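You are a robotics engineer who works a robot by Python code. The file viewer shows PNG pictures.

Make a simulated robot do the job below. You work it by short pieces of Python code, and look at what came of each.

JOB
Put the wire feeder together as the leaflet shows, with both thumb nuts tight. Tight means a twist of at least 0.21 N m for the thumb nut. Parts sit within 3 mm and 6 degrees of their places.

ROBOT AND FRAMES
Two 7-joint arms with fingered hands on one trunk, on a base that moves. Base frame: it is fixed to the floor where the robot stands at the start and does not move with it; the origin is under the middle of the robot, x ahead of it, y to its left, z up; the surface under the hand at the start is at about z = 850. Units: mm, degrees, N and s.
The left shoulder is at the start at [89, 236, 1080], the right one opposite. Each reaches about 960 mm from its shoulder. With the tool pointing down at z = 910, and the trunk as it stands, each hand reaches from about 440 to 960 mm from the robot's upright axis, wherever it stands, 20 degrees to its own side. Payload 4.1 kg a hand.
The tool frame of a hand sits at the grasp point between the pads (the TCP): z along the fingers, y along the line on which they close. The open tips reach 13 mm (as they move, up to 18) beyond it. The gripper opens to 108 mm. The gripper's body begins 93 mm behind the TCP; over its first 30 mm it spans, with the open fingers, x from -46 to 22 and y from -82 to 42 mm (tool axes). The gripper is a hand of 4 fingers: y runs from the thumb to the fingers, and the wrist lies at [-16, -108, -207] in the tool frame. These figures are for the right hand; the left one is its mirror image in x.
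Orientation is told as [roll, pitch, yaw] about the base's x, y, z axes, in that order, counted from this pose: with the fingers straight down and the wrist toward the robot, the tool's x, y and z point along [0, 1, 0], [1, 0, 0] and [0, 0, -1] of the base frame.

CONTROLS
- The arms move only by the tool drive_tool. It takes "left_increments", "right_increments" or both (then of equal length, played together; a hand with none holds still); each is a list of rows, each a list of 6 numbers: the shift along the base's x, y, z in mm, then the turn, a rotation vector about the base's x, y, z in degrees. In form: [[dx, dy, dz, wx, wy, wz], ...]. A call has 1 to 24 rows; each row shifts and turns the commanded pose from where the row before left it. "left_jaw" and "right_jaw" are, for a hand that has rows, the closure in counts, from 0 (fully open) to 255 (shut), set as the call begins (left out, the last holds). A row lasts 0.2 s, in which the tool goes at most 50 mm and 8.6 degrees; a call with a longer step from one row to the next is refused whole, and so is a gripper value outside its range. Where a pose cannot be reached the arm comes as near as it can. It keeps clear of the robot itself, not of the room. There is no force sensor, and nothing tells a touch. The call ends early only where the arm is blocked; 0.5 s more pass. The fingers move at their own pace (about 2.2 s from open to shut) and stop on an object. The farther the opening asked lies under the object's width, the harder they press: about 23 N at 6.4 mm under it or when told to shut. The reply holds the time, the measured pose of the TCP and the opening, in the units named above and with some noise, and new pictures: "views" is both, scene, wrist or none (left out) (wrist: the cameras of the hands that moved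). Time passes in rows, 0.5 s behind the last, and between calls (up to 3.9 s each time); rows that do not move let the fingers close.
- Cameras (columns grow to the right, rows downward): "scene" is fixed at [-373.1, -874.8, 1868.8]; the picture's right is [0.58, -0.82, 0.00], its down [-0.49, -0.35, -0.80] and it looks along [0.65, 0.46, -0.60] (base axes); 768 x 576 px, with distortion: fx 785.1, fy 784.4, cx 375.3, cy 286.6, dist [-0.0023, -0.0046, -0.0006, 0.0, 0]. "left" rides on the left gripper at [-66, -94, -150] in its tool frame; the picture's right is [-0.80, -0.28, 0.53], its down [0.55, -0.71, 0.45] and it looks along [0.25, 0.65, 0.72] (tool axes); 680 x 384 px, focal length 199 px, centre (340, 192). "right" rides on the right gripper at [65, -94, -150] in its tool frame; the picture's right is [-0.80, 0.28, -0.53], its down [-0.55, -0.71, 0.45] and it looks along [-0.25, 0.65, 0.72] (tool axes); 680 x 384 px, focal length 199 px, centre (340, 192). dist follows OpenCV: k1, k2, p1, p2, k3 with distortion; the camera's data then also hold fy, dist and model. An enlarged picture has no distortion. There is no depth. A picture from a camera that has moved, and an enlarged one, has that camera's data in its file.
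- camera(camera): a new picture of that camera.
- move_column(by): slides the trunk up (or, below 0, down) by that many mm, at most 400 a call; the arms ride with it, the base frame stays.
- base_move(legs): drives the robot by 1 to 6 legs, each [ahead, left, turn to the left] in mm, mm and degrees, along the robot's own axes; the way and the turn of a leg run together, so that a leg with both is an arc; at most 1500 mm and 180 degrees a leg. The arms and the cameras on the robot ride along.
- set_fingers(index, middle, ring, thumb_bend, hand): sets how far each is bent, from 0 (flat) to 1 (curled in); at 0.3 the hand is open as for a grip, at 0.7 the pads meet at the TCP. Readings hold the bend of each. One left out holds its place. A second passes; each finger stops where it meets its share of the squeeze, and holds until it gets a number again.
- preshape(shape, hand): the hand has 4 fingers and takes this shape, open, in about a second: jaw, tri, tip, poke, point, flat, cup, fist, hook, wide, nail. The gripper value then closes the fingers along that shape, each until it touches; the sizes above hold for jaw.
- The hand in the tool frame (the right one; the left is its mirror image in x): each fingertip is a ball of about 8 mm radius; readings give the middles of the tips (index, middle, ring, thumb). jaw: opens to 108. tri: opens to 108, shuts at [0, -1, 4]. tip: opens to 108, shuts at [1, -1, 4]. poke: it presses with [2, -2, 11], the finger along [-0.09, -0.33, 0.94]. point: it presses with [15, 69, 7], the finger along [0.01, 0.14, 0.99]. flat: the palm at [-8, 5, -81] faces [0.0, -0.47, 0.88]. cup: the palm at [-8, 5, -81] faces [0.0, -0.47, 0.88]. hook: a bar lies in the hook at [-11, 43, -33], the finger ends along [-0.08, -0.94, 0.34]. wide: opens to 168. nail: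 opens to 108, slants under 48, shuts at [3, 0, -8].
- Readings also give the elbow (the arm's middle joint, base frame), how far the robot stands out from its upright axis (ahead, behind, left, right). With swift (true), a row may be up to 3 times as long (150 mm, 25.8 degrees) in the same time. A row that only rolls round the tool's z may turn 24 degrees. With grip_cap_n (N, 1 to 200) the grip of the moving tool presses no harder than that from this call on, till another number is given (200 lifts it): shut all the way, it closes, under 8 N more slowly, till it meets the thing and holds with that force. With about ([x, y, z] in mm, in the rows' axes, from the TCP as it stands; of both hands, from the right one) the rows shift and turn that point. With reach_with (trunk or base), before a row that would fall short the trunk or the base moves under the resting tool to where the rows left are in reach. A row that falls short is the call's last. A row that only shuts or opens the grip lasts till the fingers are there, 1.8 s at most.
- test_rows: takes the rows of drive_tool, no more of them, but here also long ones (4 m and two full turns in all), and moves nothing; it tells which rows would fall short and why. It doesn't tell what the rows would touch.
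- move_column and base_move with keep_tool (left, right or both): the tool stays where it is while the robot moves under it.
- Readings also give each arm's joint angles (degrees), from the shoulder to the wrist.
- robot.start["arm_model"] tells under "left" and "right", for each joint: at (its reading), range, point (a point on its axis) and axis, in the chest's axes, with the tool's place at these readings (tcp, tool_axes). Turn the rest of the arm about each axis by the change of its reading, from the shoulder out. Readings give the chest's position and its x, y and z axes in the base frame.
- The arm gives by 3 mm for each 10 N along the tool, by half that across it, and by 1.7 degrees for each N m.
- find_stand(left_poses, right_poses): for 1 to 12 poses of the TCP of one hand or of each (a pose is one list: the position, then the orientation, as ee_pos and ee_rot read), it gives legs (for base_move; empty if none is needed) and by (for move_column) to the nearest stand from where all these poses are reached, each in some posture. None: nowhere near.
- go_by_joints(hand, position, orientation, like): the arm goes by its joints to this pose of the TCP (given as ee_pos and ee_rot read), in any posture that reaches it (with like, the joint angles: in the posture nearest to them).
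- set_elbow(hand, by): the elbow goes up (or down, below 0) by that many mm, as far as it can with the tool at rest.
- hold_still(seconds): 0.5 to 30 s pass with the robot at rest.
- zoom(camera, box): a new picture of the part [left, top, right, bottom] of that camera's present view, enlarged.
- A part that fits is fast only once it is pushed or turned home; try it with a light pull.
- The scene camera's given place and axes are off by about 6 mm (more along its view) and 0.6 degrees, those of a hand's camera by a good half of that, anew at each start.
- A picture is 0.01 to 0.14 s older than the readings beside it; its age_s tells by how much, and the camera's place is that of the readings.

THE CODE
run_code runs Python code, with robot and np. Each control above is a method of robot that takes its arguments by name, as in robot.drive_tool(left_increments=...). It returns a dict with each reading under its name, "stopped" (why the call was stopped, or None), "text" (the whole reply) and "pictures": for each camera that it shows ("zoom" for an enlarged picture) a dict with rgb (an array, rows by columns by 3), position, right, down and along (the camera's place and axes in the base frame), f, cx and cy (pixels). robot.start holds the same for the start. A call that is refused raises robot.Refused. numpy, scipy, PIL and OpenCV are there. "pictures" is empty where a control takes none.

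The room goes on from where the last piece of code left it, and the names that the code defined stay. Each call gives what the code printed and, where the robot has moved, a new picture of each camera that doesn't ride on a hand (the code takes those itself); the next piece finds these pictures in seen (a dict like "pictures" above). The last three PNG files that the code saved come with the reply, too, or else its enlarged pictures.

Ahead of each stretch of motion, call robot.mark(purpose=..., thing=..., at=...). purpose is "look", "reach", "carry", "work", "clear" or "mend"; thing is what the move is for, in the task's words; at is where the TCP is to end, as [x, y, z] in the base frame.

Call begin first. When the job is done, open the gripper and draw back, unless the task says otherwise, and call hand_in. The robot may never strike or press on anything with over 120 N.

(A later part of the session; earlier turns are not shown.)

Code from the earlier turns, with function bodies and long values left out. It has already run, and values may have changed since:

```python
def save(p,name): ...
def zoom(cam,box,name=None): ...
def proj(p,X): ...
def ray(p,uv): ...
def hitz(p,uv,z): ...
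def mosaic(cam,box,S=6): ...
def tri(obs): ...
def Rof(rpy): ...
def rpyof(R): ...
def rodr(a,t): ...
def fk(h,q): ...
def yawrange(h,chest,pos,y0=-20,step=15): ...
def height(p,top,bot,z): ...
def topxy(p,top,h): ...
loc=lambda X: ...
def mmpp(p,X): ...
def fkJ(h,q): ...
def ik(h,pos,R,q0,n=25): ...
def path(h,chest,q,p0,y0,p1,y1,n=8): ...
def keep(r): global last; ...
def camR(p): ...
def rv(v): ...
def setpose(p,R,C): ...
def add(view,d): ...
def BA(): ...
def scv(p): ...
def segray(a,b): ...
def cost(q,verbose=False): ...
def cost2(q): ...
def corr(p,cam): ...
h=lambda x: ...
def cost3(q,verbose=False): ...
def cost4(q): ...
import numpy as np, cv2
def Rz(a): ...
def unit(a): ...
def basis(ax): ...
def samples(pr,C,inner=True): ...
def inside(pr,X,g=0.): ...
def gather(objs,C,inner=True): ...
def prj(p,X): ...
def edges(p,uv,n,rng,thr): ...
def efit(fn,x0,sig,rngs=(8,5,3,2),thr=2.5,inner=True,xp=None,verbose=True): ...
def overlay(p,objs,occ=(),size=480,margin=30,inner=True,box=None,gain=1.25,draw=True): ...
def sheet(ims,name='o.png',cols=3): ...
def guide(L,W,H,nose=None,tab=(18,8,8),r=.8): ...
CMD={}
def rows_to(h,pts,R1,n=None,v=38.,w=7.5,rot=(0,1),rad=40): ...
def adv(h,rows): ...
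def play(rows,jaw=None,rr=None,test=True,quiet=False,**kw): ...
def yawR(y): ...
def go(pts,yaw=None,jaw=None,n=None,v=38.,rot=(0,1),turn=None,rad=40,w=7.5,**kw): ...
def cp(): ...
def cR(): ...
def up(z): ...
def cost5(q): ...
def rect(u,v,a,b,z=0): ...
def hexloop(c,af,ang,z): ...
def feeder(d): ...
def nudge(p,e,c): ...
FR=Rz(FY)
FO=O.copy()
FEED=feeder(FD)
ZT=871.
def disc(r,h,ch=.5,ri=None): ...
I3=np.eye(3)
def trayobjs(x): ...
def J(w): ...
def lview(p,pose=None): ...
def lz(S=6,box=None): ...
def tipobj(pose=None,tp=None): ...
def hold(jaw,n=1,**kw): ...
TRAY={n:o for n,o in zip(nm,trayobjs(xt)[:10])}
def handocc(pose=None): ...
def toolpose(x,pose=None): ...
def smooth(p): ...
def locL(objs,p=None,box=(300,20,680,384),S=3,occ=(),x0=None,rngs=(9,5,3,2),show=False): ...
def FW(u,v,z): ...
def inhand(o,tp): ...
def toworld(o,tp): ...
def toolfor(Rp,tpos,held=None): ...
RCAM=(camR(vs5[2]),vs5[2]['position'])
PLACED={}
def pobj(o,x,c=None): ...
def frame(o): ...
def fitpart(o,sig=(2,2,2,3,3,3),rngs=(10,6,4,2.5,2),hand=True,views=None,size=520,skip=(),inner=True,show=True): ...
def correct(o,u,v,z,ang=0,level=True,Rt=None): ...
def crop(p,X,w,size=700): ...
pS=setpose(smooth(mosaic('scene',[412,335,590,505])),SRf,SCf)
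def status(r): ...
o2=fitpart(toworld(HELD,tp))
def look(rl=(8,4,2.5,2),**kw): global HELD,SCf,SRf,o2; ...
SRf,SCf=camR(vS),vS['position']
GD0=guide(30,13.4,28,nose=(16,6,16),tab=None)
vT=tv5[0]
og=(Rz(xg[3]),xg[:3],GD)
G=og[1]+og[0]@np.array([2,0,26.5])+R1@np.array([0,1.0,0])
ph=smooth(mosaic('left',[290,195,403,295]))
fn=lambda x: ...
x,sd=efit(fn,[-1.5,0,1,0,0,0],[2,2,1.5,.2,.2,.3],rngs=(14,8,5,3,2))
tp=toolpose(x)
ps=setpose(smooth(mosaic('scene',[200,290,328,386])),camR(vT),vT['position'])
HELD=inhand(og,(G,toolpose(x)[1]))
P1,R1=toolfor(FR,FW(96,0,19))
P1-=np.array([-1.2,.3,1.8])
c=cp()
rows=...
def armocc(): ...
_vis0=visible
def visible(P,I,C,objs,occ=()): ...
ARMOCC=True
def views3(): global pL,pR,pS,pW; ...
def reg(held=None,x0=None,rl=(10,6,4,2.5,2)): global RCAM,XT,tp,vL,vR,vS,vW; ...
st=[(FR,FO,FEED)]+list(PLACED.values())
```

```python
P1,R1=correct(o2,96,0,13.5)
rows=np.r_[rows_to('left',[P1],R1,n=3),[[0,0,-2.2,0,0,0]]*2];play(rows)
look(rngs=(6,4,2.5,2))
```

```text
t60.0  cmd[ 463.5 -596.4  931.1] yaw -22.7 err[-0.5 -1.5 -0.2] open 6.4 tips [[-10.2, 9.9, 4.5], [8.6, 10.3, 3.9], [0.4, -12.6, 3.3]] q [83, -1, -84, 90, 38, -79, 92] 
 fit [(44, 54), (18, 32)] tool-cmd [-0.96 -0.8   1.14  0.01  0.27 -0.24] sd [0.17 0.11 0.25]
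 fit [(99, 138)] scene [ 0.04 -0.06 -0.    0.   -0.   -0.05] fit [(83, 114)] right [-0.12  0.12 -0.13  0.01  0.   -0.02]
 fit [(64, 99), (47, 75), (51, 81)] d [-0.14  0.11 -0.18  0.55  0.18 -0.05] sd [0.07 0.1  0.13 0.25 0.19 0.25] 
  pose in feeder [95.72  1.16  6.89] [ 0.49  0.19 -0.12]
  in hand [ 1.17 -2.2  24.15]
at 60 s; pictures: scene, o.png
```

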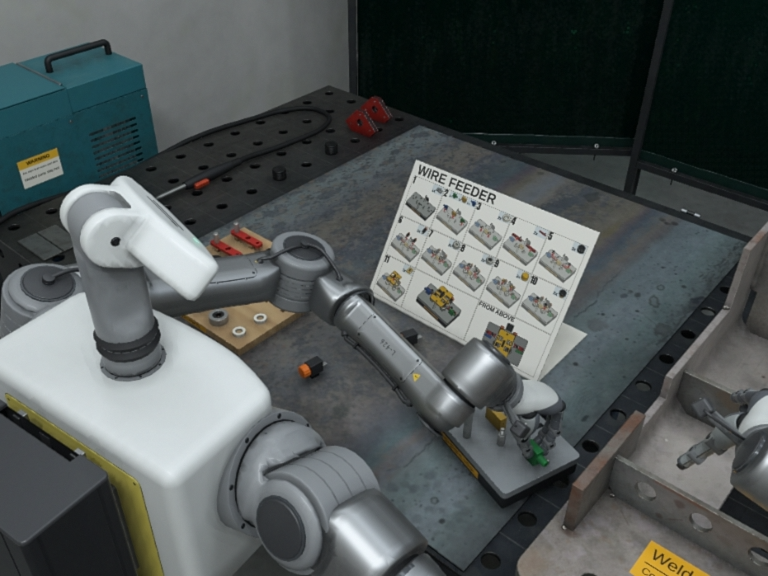

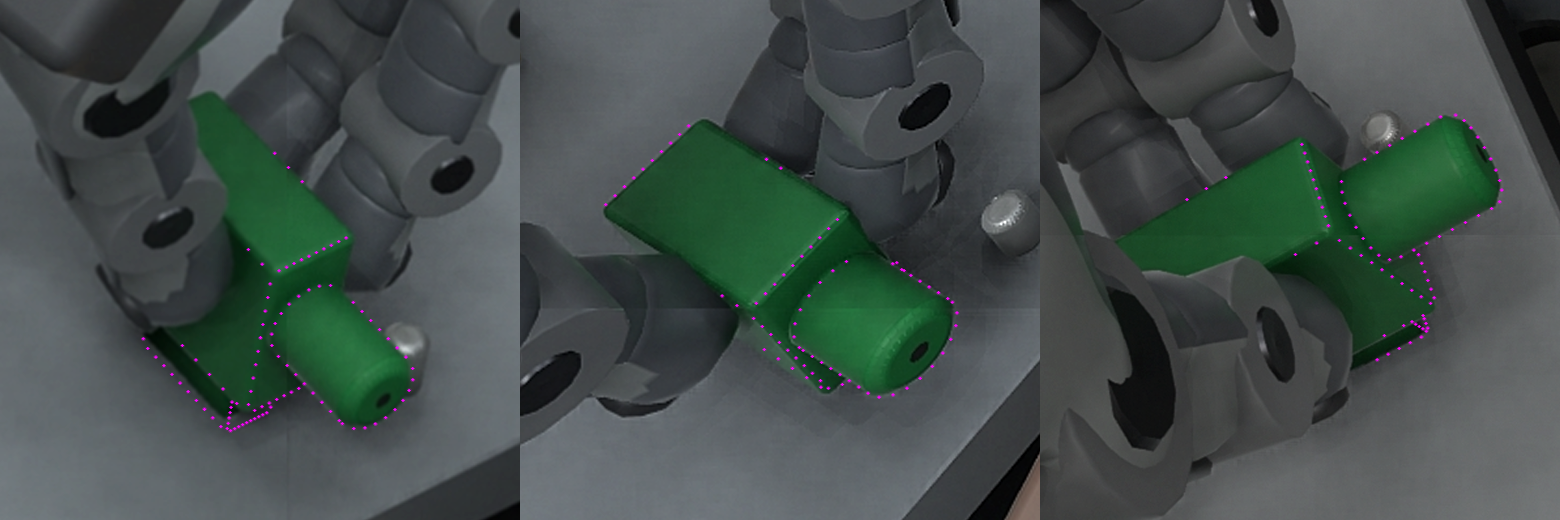

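```python
P1,R1=correct(o2,96,0.3,4.3,level=False);go([P1],n=2)
hold(J(19))
HELD=(HELD[0],HELD[1],GD0);o_=(FR,FW(96,0,0.5),GD0);HELD=inhand(o_,toolpose(XT));look(rngs=(14,8,5,3,2),size=420)
```

```text
t61.7  cmd[ 462.6 -596.2  928.5] yaw -22.7 err[-2.7 -1.1  0.5] open 6.5 tips [[-9.9, 11.0, 4.8], [8.6, 10.3, 3.9], [0.4, -12.6, 3.3]] q [82, -1, -85, 91, 38, -79, 92] 
t62.9  cmd[ 462.6 -596.2  928.5] yaw -22.7 err[-2.1 -0.8  0.1] open 18.4 tips [[-9.4, 16.1, 5.3], [9.0, 16.6, 2.9], [0.7, -17.4, 3.4]] q [82, -1, -85, 91, 38, -79, 92] 
 fit [(54, 79), (39, 61)] tool-cmd [-0.54 -0.57 -0.35  0.19 -0.15 -0.32] sd [0.17 0.1  0.28]
 fit [(90, 123)] scene [ 0.01 -0.01 -0.   -0.   -0.   -0.02] fit [(78, 108)] right [-0.05 -0.06  0.04 -0.   -0.   -0.  ]
 fit [(62, 84), (64, 98), (50, 82)] d [ 0.25 -0.16  1.29 -0.17 -0.3   0.66] sd [0.07 0.08 0.12 0.24 0.24 0.2 ] 
  pose in feeder [95.75  0.25  0.29] [0.14 0.04 0.59]
  in hand [ 0.95 -2.76 26.65]
at 63 s; pictures: scene, o.png
```

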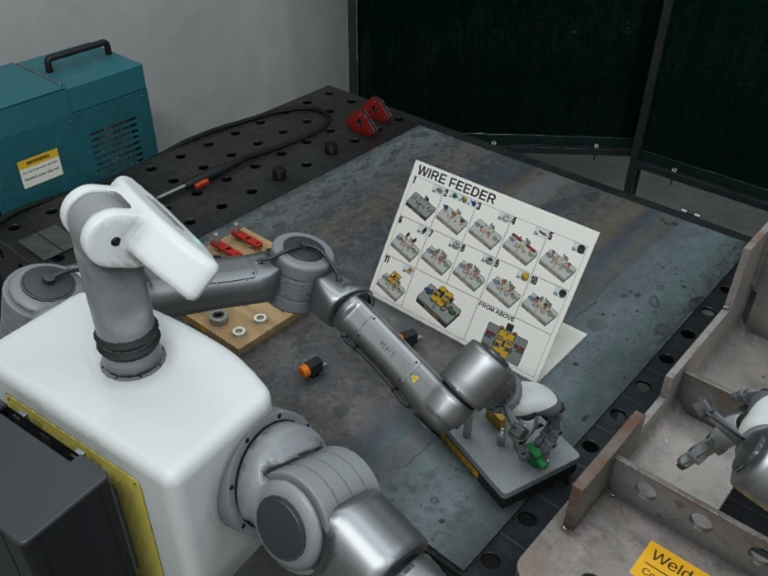

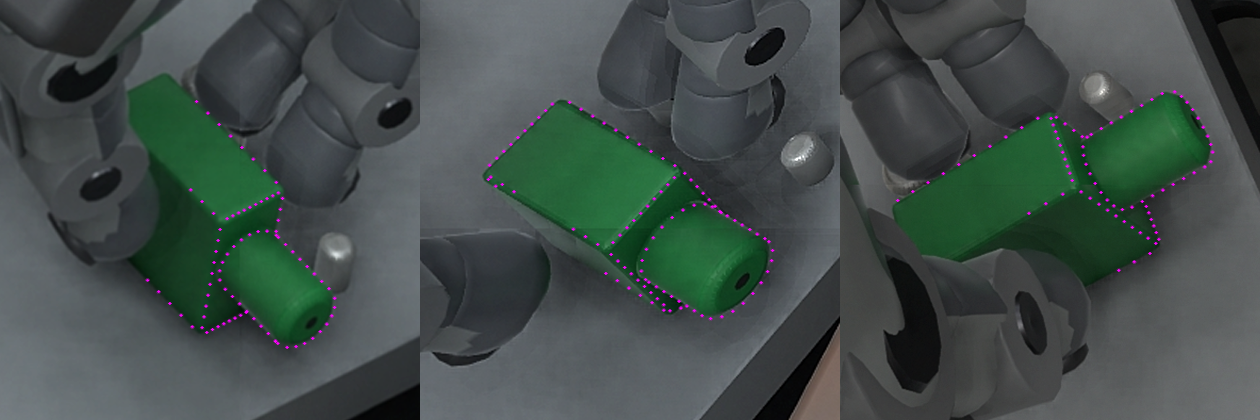

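```python
PLACED['green']=(o2[0],o2[1],GD0)
def tilt(yaw,p=-2.): return Rof([0,p,yaw])
def over(name,R1,zg,yc,w,path,hov=14,off=(-1.8,0,1.),thing=None,xc=0.,rot=(.15,.85)):
    """go over a tray part; G is the TCP of the grip"""
    global G,xh,tp,ph
    o=TRAY[name];G=np.r_[o[1][:2],zg]-np.r_[(R1@np.array([xc,yc,4.]))[:2],0]
    robot.mark(purpose='reach',thing=thing,at=G.round().tolist())
    go(list(path)+[G-off+up(hov+28),G-off+up(hov)],yaw=R1,jaw=J(w),v=45,rot=rot)
    relook(name)
def relook(name,show=True):
    global xh,tp,ph
    pw=smooth(mosaic('left',[300,20,680,384],3));ph=smooth(mosaic('left',[290,185,403,290]))
    fn=lambda x:[(lview(p,toolpose(x)),list(TRAY.values()),[handocc(toolpose(x))]) for p in(pw,ph)]
    xh,sd=efit(fn,[-1.8,0,1,0,0,0],[2,2,2,.4,.4,.4],rngs=(9,5,3,2));print('tool-cmd',xh,sd[:3]);tp=toolpose(xh)
    if show: sheet([overlay(lview(ph,tp),[TRAY[name],tipobj(tp)],size=420)])
TRAY['edge']=(I3,np.zeros(3),[])
del TRAY['edge']
c=cp()
robot.mark(purpose='clear',thing='green outlet guide',at=(c+up(80)).round().tolist())
over('sp2',tilt(-15),ZT+12.2,0.7,35,[c+up(80),np.r_[FW(-60,-10,0)[:2],1010]],thing='white spacer')
# refit the placed guides while the feeder is in free view
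pS=setpose(smooth(mosaic('scene',[412,335,590,505])),SRf,SCf);pR=setpose(smooth(mosaic('right',[20,222,245,384])),*RCAM)
def survey(keys=None,show=False):
    global vS,vR,RCAM,SRf,SCf
    pS=setpose(smooth(mosaic('scene',[412,335,590,505])),SRf,SCf);pR=setpose(smooth(mosaic('right',[20,222,245,384])),*RCAM)
    st=[(FR,FO,FEED)];oc=list(PLACED.values())
    e,sd=efit(lambda x:[(nudge(pS,x,FO),st,oc)],np.zeros(6),[.5,.5,.1,.02,.02,.2],rngs=(4,3,2));vS=nudge(pS,e,FO);SRf,SCf=camR(vS),vS['position'];print(e,end='')
    e,sd=efit(lambda x:[(nudge(pR,x,FO),st,oc)],np.zeros(6),[2,2,1,.2,.2,.2],rngs=(12,7,4,3,2));vR=nudge(pR,e,FO);RCAM=(camR(vR),vR['position']);print(e)
    for k in (keys if keys is not None else list(PLACED)):
        o=PLACED[k];oc=st+[v for kk,v in PLACED.items() if kk!=k];rnd=o[2][0][0]=='cyl'
        x,sd=efit(lambda x:[(v,[pobj(o,x)],oc) for v in(vS,vR)],np.zeros(6),[1,1,1,1,1,0 if rnd else 1.5],rngs=(6,4,2.5,2));PLACED[k]=pobj(o,x);print(k,*frame(PLACED[k]))
    if show: sheet([overlay(v,list(PLACED.values()),st,size=760,margin=20,draw=show!='raw') for v in(vS,vR)],'sv.png')
survey()
```

```text
t67.7  cmd[504.1  24.5 896.2] yaw -15.0 err[-1.1 -1.   0.2] open 35.1 tips [[-9.4, 24.4, 3.5], [10.1, 25.9, 3.8], [2.7, -25.6, 2.9]] q [48, 83, -77, 128, 29, -42, 70] 
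 fit [(137, 183), (65, 103)] tool-cmd [-0.63  0.76 -0.17 -0.31  0.36 -0.38] [0.09 0.1  0.19]
 fit [(334, 394)] [0.07 0.02 0.   0.   0.   0.  ] fit [(367, 429)] [ 0.13  0.51  0.41  0.14 -0.1  -0.01]
 fit [(70, 82), (64, 90)] brass [0.44 0.26 0.55] [ 0.19 -0.23 -0.04]
 fit [(92, 112), (76, 101)] blue [-95.78  -0.12   0.26] [  0.39  -0.12 179.93]
 fit [(98, 118), (81, 113)] green [96.01 -0.18  0.62] [-0.22 -0.22  1.14]
at 68 s; pictures: scene, o.png
```

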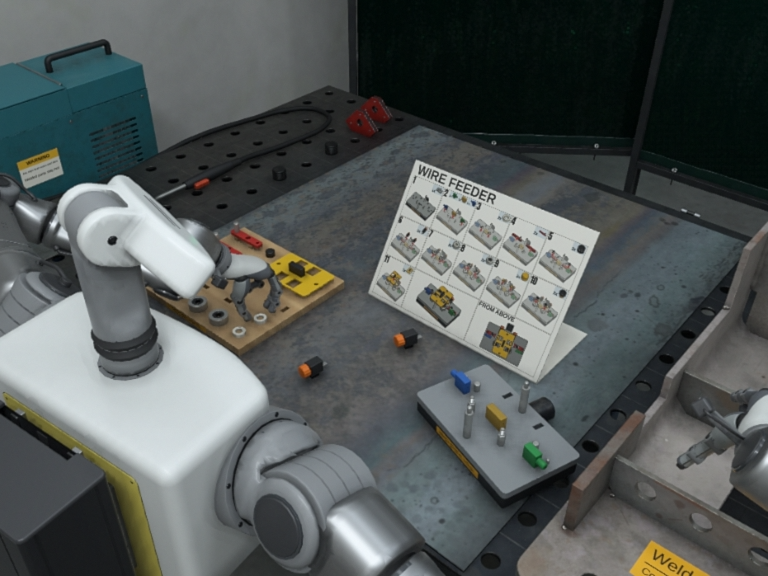

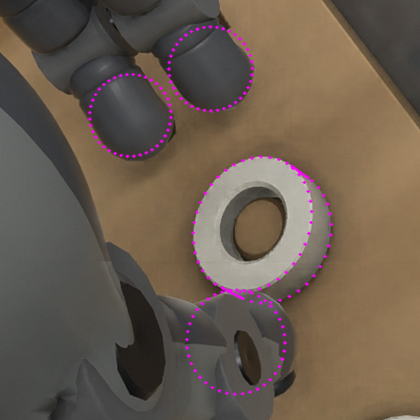

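```python
go([G-xh[:3]+up(.3)],n=3);hold(255,grip_cap_n=8)
relook('sp2',show=False)
ps=setpose(smooth(mosaic('scene',[200,270,328,366])),camR(vT),vT['position'])
sheet([overlay(lview(ph,tp),[TRAY['sp2'],tipobj(tp)],size=560),overlay(ps,[TRAY['sp2'],tipobj(tp)],size=560)]);print(tp[0]-G)
```

```text
t68.6  cmd[503.   23.8 883.7] yaw -15.0 err[-1.6 -0.5  2.5] open 35.9 tips [[-9.4, 24.4, 3.5], [10.1, 25.9, 3.8], [2.7, -25.6, 2.9]] q [47, 82, -77, 127, 27, -42, 70] 
t70.3  cmd[503.   23.8 883.7] yaw -15.0 err[-2.2 -1.6  2.3] open 17.8 tips [[-8.9, 17.8, 3.7], [8.9, 18.5, 4.4], [0.3, -16.7, 4.5]] q [47, 82, -77, 127, 28, -42, 70] 
 fit [(106, 150), (48, 80)] tool-cmd [-1.92  0.85  2.4  -0.18  0.23  0.38] [0.12 0.08 0.25]
[-1.29  0.09  2.87]
at 70 s; pictures: scene, o.png
```

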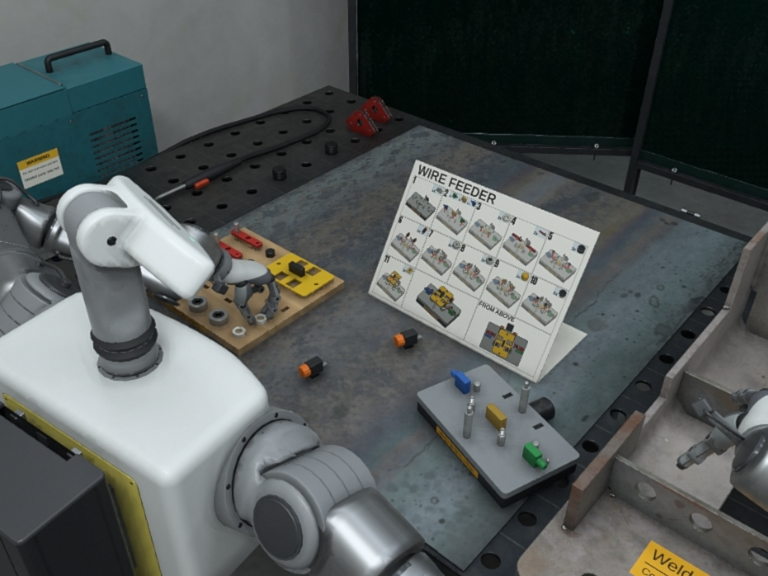

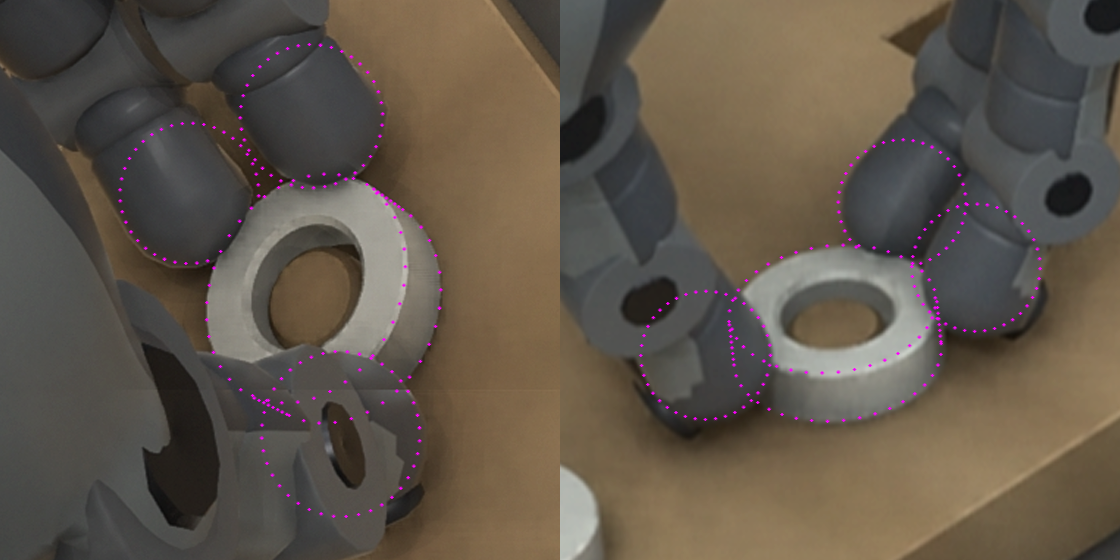

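```python
SP=disc(13,8,.4,ri=7.9);HELD=inhand((I3,TRAY['sp2'][1],SP),tp);print(HELD[1])
robot.mark(purpose='carry',thing='white spacer',at=FW(-42,-20,18).round().tolist())
play([[0,0,4,0,0,0],[0,0,7,0,0,0],[0,0,8,0,0,0],[0,0,6,0,0,0]])
tp=toolpose(np.r_[-1,.8,0,0,0,0]);ph=smooth(mosaic('left',[290,185,403,290]));ps=setpose(smooth(mosaic('scene',[200,270,328,366])),camR(vT),vT['position'])
sheet([overlay(v,[toworld(HELD,tp)],size=450,margin=70) for v in(lview(ph,tp),ps)])
```

```text
[ 0.3   1.63 15.13]
t71.6  cmd[503.   23.8 908.7] yaw -15.0 err[-0.6 -1.2  0.1] open 16.8 tips [[-9.0, 14.8, 3.7], [8.9, 19.4, 4.2], [0.1, -14.0, 3.6]] q [49, 84, -77, 129, 31, -43, 69]
at 72 s; pictures: scene, o.png
```

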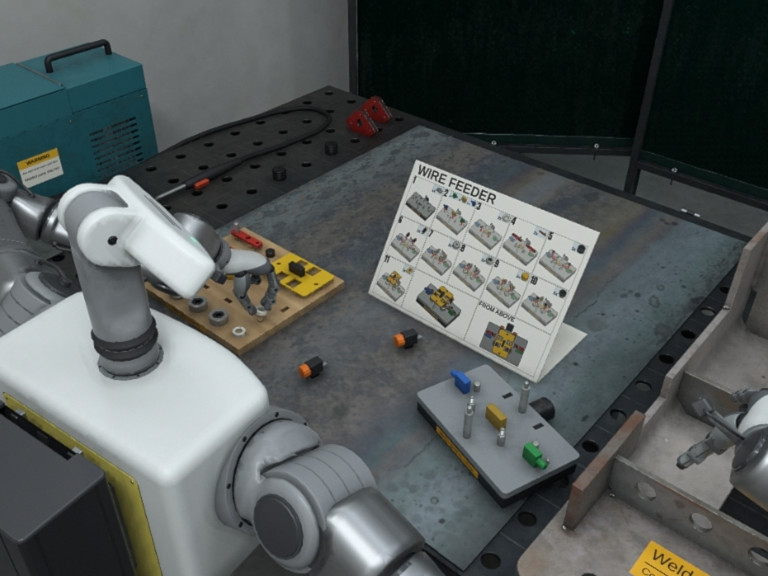

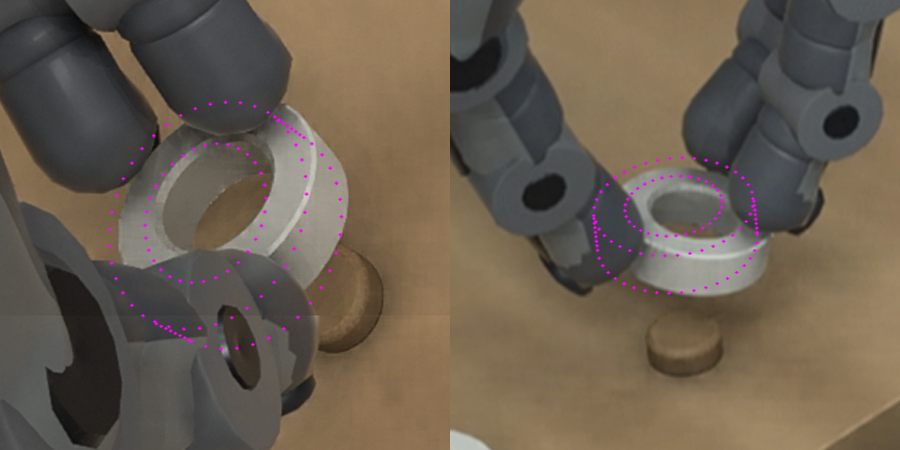

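```python
relook('sp2',show=False);ps=setpose(smooth(mosaic('scene',[200,270,328,366])),camR(vT),vT['position'])
o=toworld(HELD,tp);Rt_=tp[1]
def wobj(o,x):
    R=rv(np.radians(x[3:6]));c=o[1]+o[0]@np.array([0,0,4.]);return (R@o[0],c+R@(o[1]-c)+x[:3],o[2])
best=None
for ax in([20,-5,0],[-20,5,0],[0,0,0]):
    x,sd=efit(lambda x:[(v,[wobj(o,x)],[handocc(tp)]) for v in(lview(ph,tp),ps)],[0,0,-1.5]+ax,[3,3,3,15,15,0],rngs=(14,10,6,4,2.5,2));print(x,sd)
    best=(best or [])+[x]
sheet([overlay(v,[wobj(o,x)],size=300,margin=50) for v in(lview(ph,tp),ps) for x in best])
```

```text
fit [(122, 192), (32, 90)] tool-cmd [-0.47  0.39 -0.53 -0.5   0.02 -0.63] [0.14 0.11 0.27]
 fit [(23, 46), (25, 54)] [ 1.56 -0.73 -2.55 31.21 -7.22  0.  ] [0.22 0.13 0.28 1.77 1.99 0.  ]
 fit [(13, 33), (18, 37)] [-0.8  -1.   -0.62 -9.83  6.37  0.  ] [0.32 0.15 0.37 1.4  1.39 0.  ]
 fit [(35, 41), (37, 41)] [ 1.12 -1.34 -0.94  8.18 11.83  0.  ] [0.2  0.08 0.23 0.82 0.92 0.  ]
at 72 s; pictures: o.png
```

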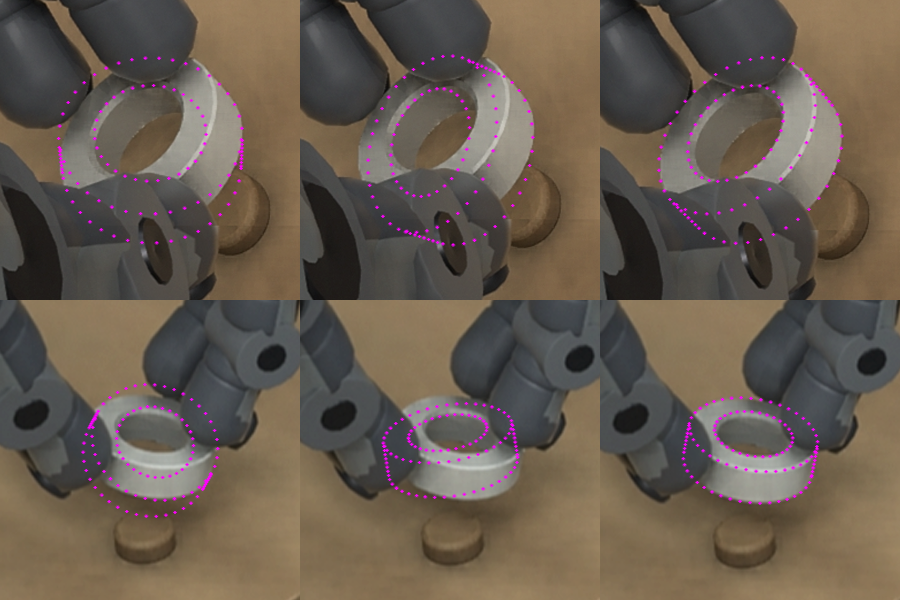

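```python
oo=wobj(o,best[2]);d=np.r_[TRAY['sp2'][1][:2],ZT+2.2]-oo[1];print(d)
robot.mark(purpose='mend',thing='white spacer, set back to grip anew',at=(cp()+d).round().tolist())
c=cp();go([c+np.r_[d[:2],-8],c+d],n=4);hold(J(34))
ph=smooth(mosaic('left',[290,185,403,290]));ps=setpose(smooth(mosaic('scene',[200,270,328,366])),camR(vT),vT['position'])
sheet([overlay(v,[TRAY['sp2']],size=400,margin=70) for v in(lview(ph,toolpose(xh)),ps)])
```

```text
[ -1.8    1.36 -19.06]
t72.9  cmd[501.2  25.1 889.6] yaw -15.0 err[-0.8 -0.2  0.3] open 16.9 tips [[-9.4, 15.0, 2.1], [10.6, 17.8, 3.5], [0.1, -14.0, 3.6]] q [47, 83, -77, 127, 28, -42, 70] 
t74.4  cmd[501.2  25.1 889.6] yaw -15.0 err[-0.8 -0.8 -0.3] open 33.1 tips [[-9.0, 22.8, 4.4], [9.5, 24.1, 4.2], [2.3, -23.4, 3.1]] q [47, 83, -77, 127, 28, -42, 70]
at 74 s; pictures: scene, o.png
```

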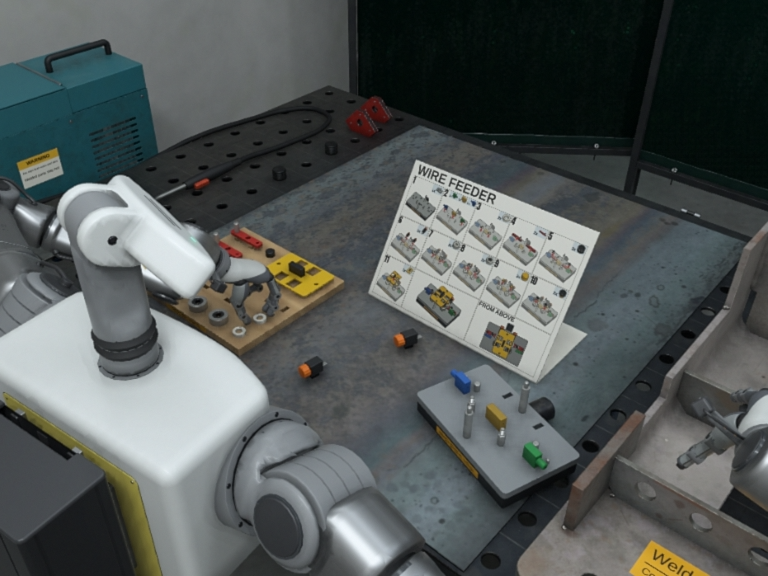

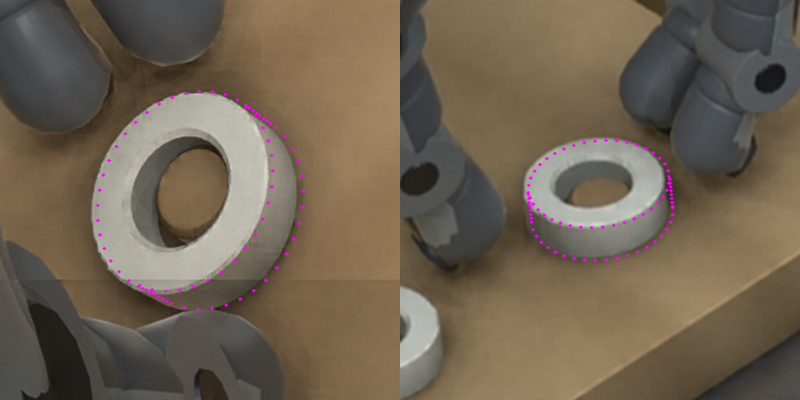

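```python
go([np.r_[503.8,23.8,903]],yaw=-15,n=2)
status(keep(robot.preshape(shape='nail',hand='left')))
hold(J(36),grip_cap_n=200)
relook('sp2',show=False);ps=setpose(smooth(mosaic('scene',[200,260,328,356])),camR(vT),vT['position'])
sheet([overlay(v,[TRAY['sp2'],tipobj(tp)],size=650,margin=60) for v in(lview(ph,tp),ps)]);print(last['left_fingertips'])
```

```text
t75.3  cmd[503.8  23.8 903. ] yaw -15.0 err[-0.3 -0.7 -0.7] open 33.1 tips [[-9.0, 22.8, 4.4], [10.1, 24.0, 3.1], [1.4, -24.7, 2.9]] q [50, 83, -77, 128, 34, -44, 67] 
t76.2  cmd[503.8  23.8 903. ] yaw -15.0 err[-0.7  0.2 -1. ] open 102.5 tips [[-1.4, 59.5, 4.6], [7.3, -60.9, 2.5]] q [50, 83, -77, 128, 34, -44, 67] 
t78.5  cmd[503.8  23.8 903. ] yaw -15.0 err[-0.7  0.2 -1.1] open 31.9 tips [[-1.0, 23.1, -7.6], [-0.2, -24.4, -9.0]] q [50, 83, -77, 128, 34, -44, 67] 
 fit [(150, 214), (66, 115)] tool-cmd [-1.5   0.5   0.75 -0.83  0.26 -1.2 ] [0.08 0.11 0.17]
[[-1.0, 23.1, -7.6], [10.5, -4.6, -51.7], [27.3, -8.1, -60.2], [-0.2, -24.4, -9.0]]
at 79 s; pictures: scene, o.png
```

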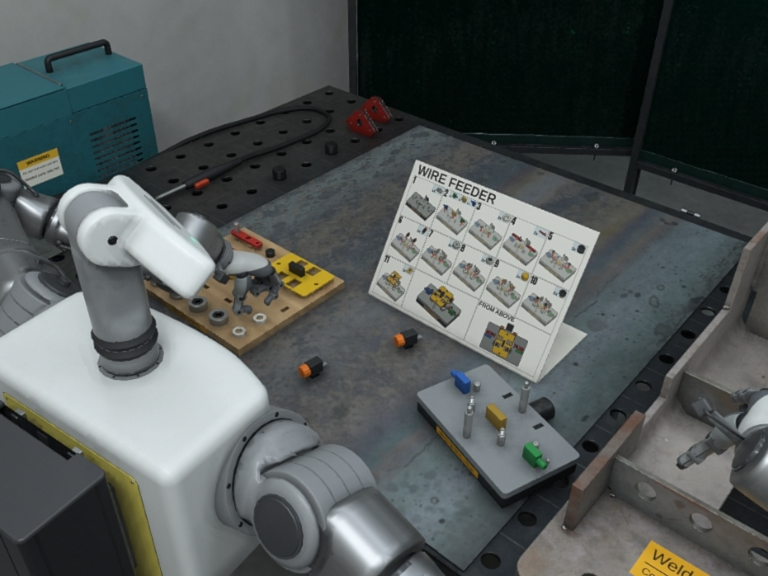

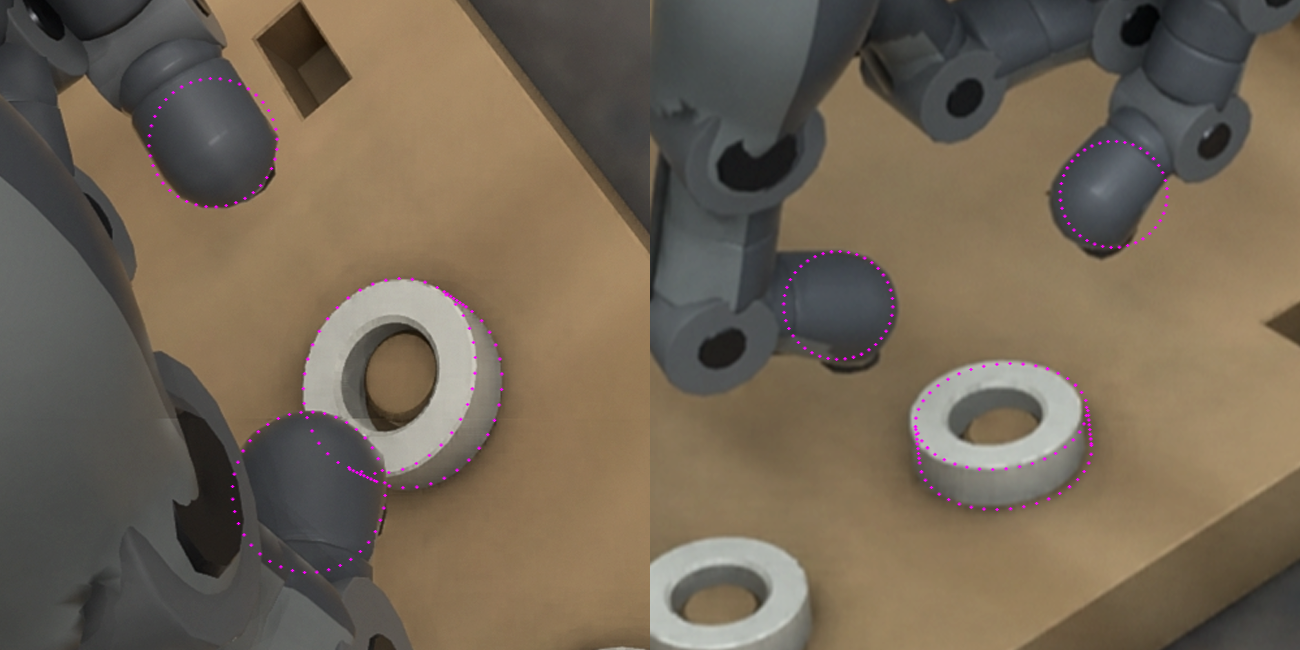

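```python
def relook(name,show=True,upd=False,size=420):
    global xh,tp,ph
    pw=smooth(mosaic('left',[300,20,680,384],3));ph=smooth(mosaic('left',[290,180,403,290]))
    o=TRAY[name];oth=[v for k,v in TRAY.items() if k!=name]
    fn=lambda x:[(lview(p,toolpose(x)),oth+[(o[0],o[1]+np.r_[x[6:8],0],o[2])],[handocc(toolpose(x))]) for p in(pw,ph)]
    x,sd=efit(fn,[-1.5,.5,.5,0,0,0,0,0],[2,2,2,.3,.3,.3]+[1. if upd else .15]*2,rngs=(9,5,3,2),xp=[-1.5,.5,.5,-.3,.2,-.35,0,0]);xh=x[:6];print('tool-cmd',x,sd[:3]);tp=toolpose(xh)
    if upd: TRAY[name]=(o[0],o[1]+np.r_[x[6:8],0],o[2])
    if show: sheet([overlay(lview(ph,tp),[TRAY[name],tipobj(tp)],size=size)])
relook('sp2',show=False,upd=True)
R1=cR();G=np.r_[TRAY['sp2'][1][:2],870.6]-np.r_[(R1@np.array([-.7,-.65,0]))[:2],0]
robot.mark(purpose='reach',thing='white spacer',at=G.round().tolist())
go([G-xh[:3]+up(12),G-xh[:3]],n=5);hold(255,grip_cap_n=5)
relook('sp2',show=False,upd=True);ps=setpose(smooth(mosaic('scene',[200,270,328,366])),camR(vT),vT['position'])
sheet([overlay(v,[TRAY['sp2'],tipobj(tp)],size=500,margin=40) for v in(lview(ph,tp),ps)]);print(tp[0]-G)
```

```text
fit [(167, 216), (74, 120)] tool-cmd [-1.08  1.35 -0.38 -0.52  0.12 -0.54 -0.29  0.97] [0.08 0.09 0.21]
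t79.8  cmd[504.7  24.4 871. ] yaw -15.0 err[-0.  -1.1  1.7] open 34.5 tips [[-0.9, 24.9, -8.4], [0.7, -25.9, -9.3]] q [47, 81, -77, 125, 30, -43, 68] 
t80.5  cmd[504.7  24.4 871. ] yaw -15.0 err[-0.9 -0.8  2.4] open 23.5 tips [[-2.3, 21.1, -8.1], [0.1, -19.8, -9.1]] q [47, 81, -77, 125, 29, -42, 68] 
 fit [(119, 152), (62, 91)] tool-cmd [-0.31  0.37  1.54 -0.52  0.25 -0.48  1.86 -1.18] [0.12 0.09 0.25]
[ 0.76 -0.98  1.92]
at 81 s; pictures: scene, o.png
```

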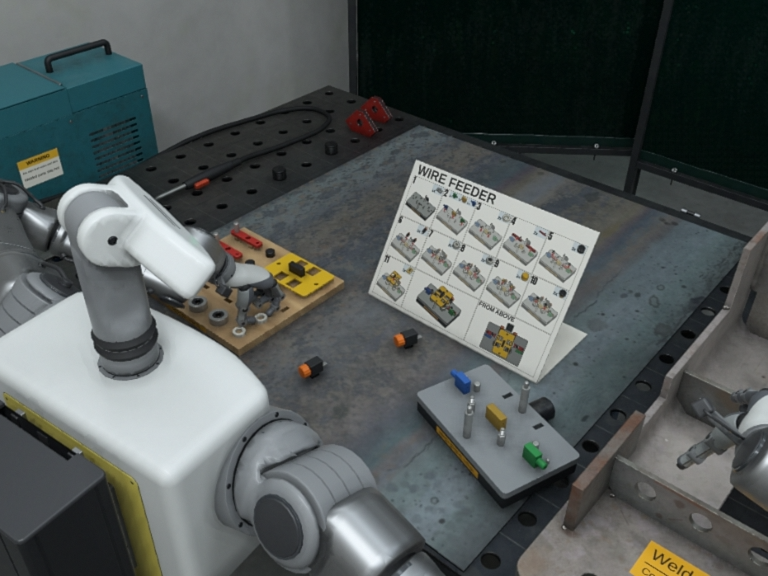

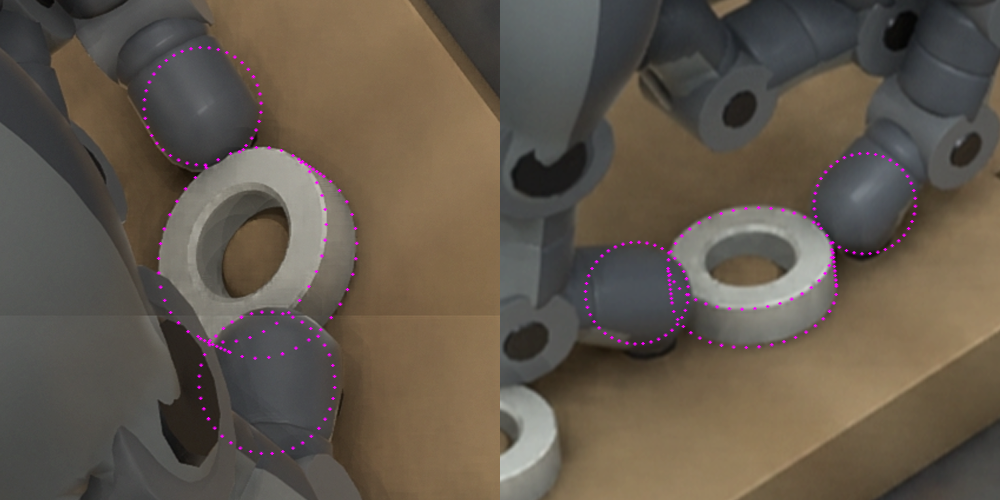

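```python
HELD=inhand((I3,TRAY['sp2'][1],SP),tp);print(HELD[1])
robot.mark(purpose='carry',thing='white spacer',at=FW(-42,-20,18).round().tolist())
play([[0,0,0,0,0,0],[0,0,4,0,0,0],[0,0,7,0,0,0],[0,0,8,0,0,0],[0,0,6,0,0,0]])
def heldcheck(name,box=[200,260,328,356],sig=(2,2,2,10,10,0),scene=True):
    global tp,HELD,ph
    pw=smooth(mosaic('left',[300,20,680,384],3));ph=smooth(mosaic('left',[290,180,403,290]))
    oth=[v for k,v in TRAY.items() if k!=name]
    x,sd=efit(lambda x:[(lview(p,toolpose(x)),oth,[handocc(toolpose(x)),toworld(HELD,toolpose(x))]) for p in(pw,ph)],[-1.5,.5,.5,-.3,.2,-.35],[2,2,2,.3,.3,.3],rngs=(9,5,3,2));tp=toolpose(x)
    vv_=[lview(ph,tp)]+([setpose(smooth(mosaic('scene',box)),camR(vT),vT['position'])] if scene else [])
    o=toworld(HELD,tp);x,sd=efit(lambda x:[(v,[wobj(o,x)],[handocc(tp)]) for v in vv_],np.zeros(6),sig,rngs=(14,10,6,4,2.5,2));print(x,sd)
    o=wobj(o,x);HELD=inhand(o,tp);sheet([overlay(v,[o],[handocc(tp)],size=420,margin=60) for v in vv_])
heldcheck('sp2')
```

```text
[-0.59  0.47  1.53]
t81.9  cmd[504.7  24.4 896. ] yaw -15.0 err[-1.8 -0.5  0.1] open 23.3 tips [[-2.2, 20.3, -7.7], [-1.2, -18.4, -9.7]] q [50, 83, -78, 127, 32, -43, 68] 
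 fit [(109, 148), (33, 58)]  fit [(50, 60), (60, 67)] [-0.13 -0.19  1.13  0.4   0.59  0.  ] [0.15 0.07 0.17 0.62 0.73 0.  ]
at 82 s; pictures: scene, o.png
```

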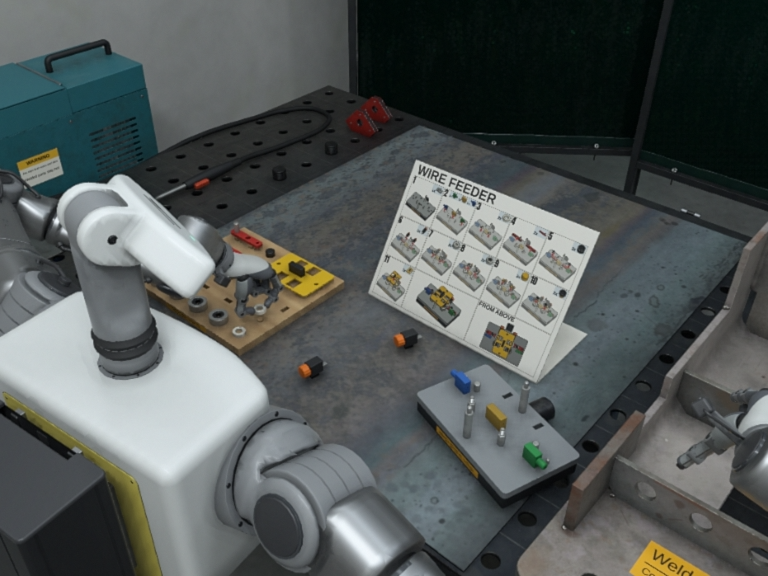

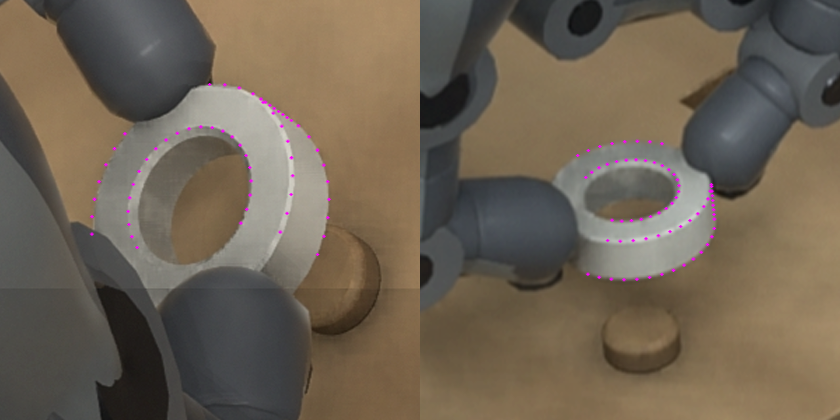

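```python
del TRAY['sp2']
def rtool(u,v,z,R1,level=True):
    """tool pose for a round held part: turned about z as R1, the part's axis upright"""
    if level:
        a=R1@HELD[0][:,2];ax=np.cross(a,[0,0,1.]);R1=rv(ax)@R1
    return FW(u,v,z)-R1@HELD[1],R1
OFF=np.array([-1.2,.2,1.8])
P1,R1=rtool(-42,-20,40,cR());P1-=OFF
c=cp();go([c+up(45),np.r_[FW(-150,-20,0)[:2],975],P1+up(22),P1],yaw=R1,v=42)
look(rl=(12,8,4,2.5,2),sig=(2,2,2,4,4,0),size=440)
```

```text
t85.6  cmd[ 501.1 -461.5  939.7] yaw -15.0 err[-1.2  0.5  0.6] open 21.1 tips [[-3.6, 18.8, -7.8], [-1.2, -18.4, -9.7]] q [78, 16, -82, 107, 38, -85, 94] 
 fit [(437, 544), (144, 199)] tool-cmd [-0.89  0.98  1.57  0.09  0.14 -0.22] sd [0.05 0.02 0.07]
 fit [(432, 520)] scene [-0.    0.01  0.   -0.    0.   -0.  ] fit [(495, 626)] right [ 0.12 -0.27 -0.15 -0.02  0.   -0.  ]
 fit [(49, 55), (52, 63), (45, 57)] d [-0.21  0.21 -1.08 -1.54 -0.47  0.  ] sd [0.09 0.08 0.12 0.69 0.41 0.  ] 
  pose in feeder [-42.96 -20.1   38.69] [ -1.7   -0.45 115.1 ]
  in hand [-0.65  0.32  1.48]
at 86 s; pictures: scene, o.png
```

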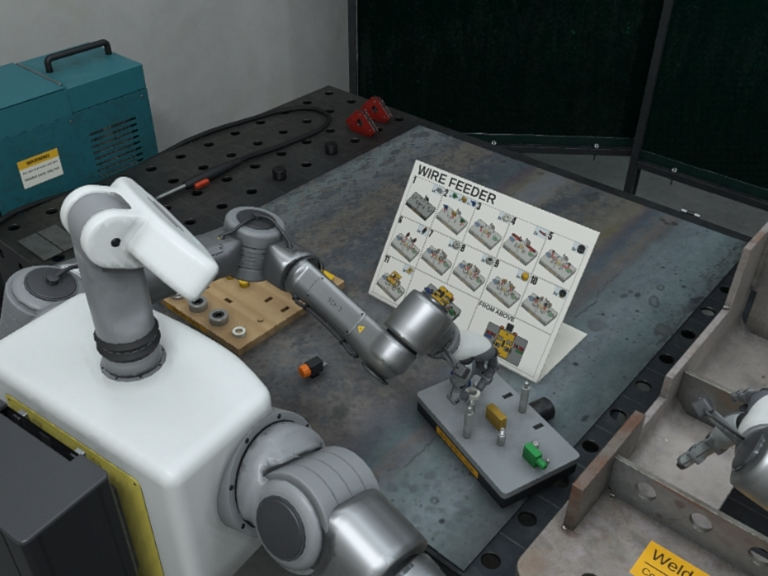

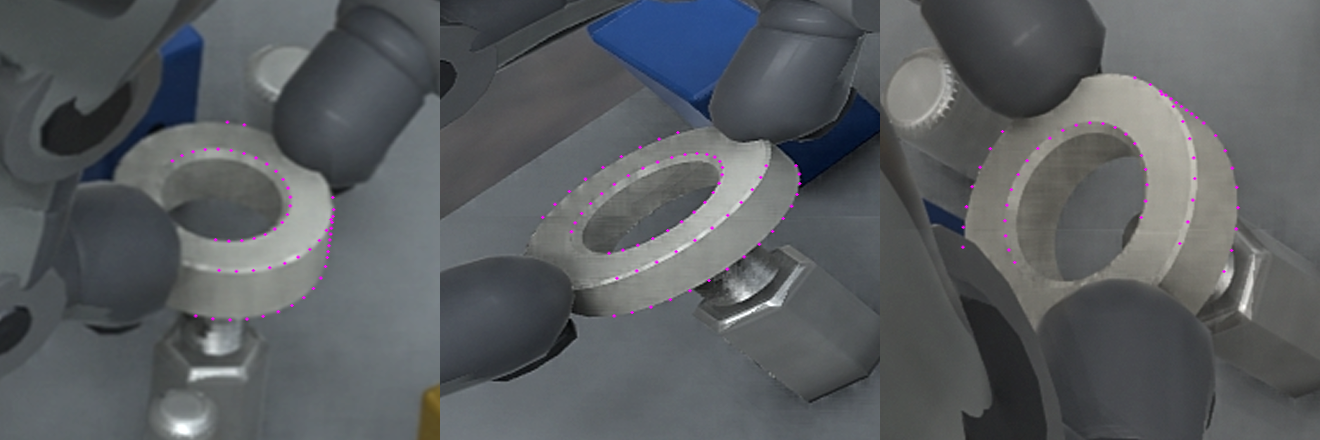

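```python
def rcorrect(o,u,v,z,level=True):
    a=o[0][:,2];dR=rv(np.cross(a,[0,0,1.])) if level else I3
    return correct(o,u,v,z,Rt=dR@o[0])
P1,R1=rcorrect(o2,-42,-20,18,level=False);c=cp()
go([np.r_[P1[:2],c[2]-6],P1],n=5)
look(sig=(2,2,2,4,4,0),size=440)
```

```text
t87.1  cmd[ 500.8 -462.4  919.1] yaw -15.0 err[-1.8 -0.8 -0.5] open 21.6 tips [[-3.6, 18.8, -7.8], [-1.2, -18.4, -9.7]] q [76, 16, -84, 106, 36, -84, 95] 
 fit [(437, 555), (146, 241)] tool-cmd [-0.63 -0.07  0.69  0.03  0.05 -0.23] sd [0.05 0.02 0.09]
 fit [(442, 525)] scene [-0. -0.  0. -0.  0. -0.] fit [(447, 601)] right [-0.15 -0.15  0.12  0.   -0.01  0.01]
 fit [(45, 46), (53, 55), (37, 48)] d [-0.08 -0.04  0.02 -1.81  5.1   0.  ] sd [0.09 0.09 0.12 0.76 0.48 0.  ] 
  pose in feeder [-42.12 -19.68  17.19] [ -3.42   4.63 115.32]
  in hand [0.36 0.13 1.39]
at 87 s; pictures: scene, o.png
```

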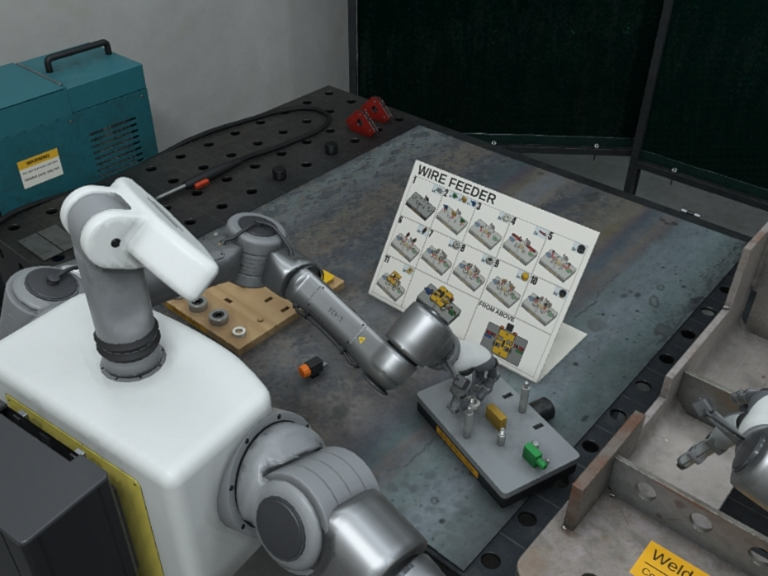

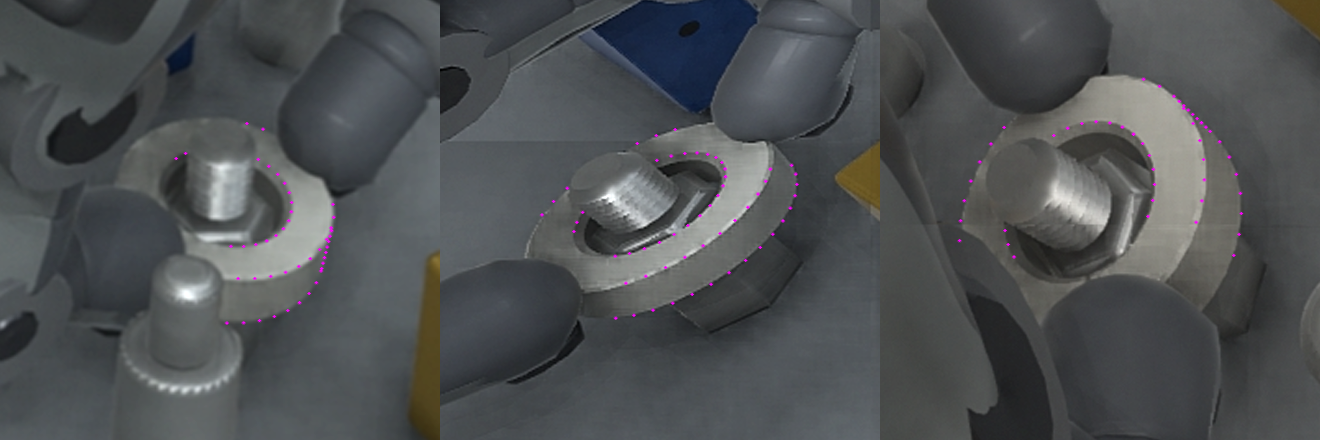

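```python
c=cp();go([c+FR@np.array([-.5,0,-13])],n=4);hold(J(35),grip_cap_n=200)
SP0=disc(13,8,.4);HELD=inhand((I3,FW(-42,-20,0),SP0),(cp()+XT[:3],tp[1]));look(sig=(1,1,3,3,3,0),size=400)
```

```text
t89.1  cmd[ 501.  -462.   906.1] yaw -15.0 err[-1.2 -0.6 -0.8] open 20.5 tips [[-3.6, 18.8, -7.8], [-1.2, -18.4, -9.7]] q [75, 16, -85, 105, 34, -83, 95] 
t90.6  cmd[ 501.  -462.   906.1] yaw -15.0 err[-1.6  0.8  0.4] open 33.7 tips [[-1.1, 22.9, -8.4], [0.3, -25.9, -7.8]] q [75, 16, -85, 105, 34, -83, 95] 
 fit [(443, 580), (138, 260)] tool-cmd [-1.39  1.04  2.22  0.02  0.1  -0.2 ] sd [0.05 0.02 0.08]
 fit [(423, 512)] scene [ 0. -0.  0. -0.  0.  0.] fit [(458, 590)] right [ 0.11 -0.07 -0.06 -0.01  0.01 -0.01]
 fit [(23, 31), (58, 68), (32, 38)] d [ 0.85  1.49 -1.44  0.34  0.89  0.  ] sd [0.09 0.06 0.12 0.52 0.5  0.  ] 
  pose in feeder [-42.   -19.61   0.09] [  0.31   0.86 114.87]
  in hand [-1.06  1.07  7.05]
at 91 s; pictures: scene, o.png
```

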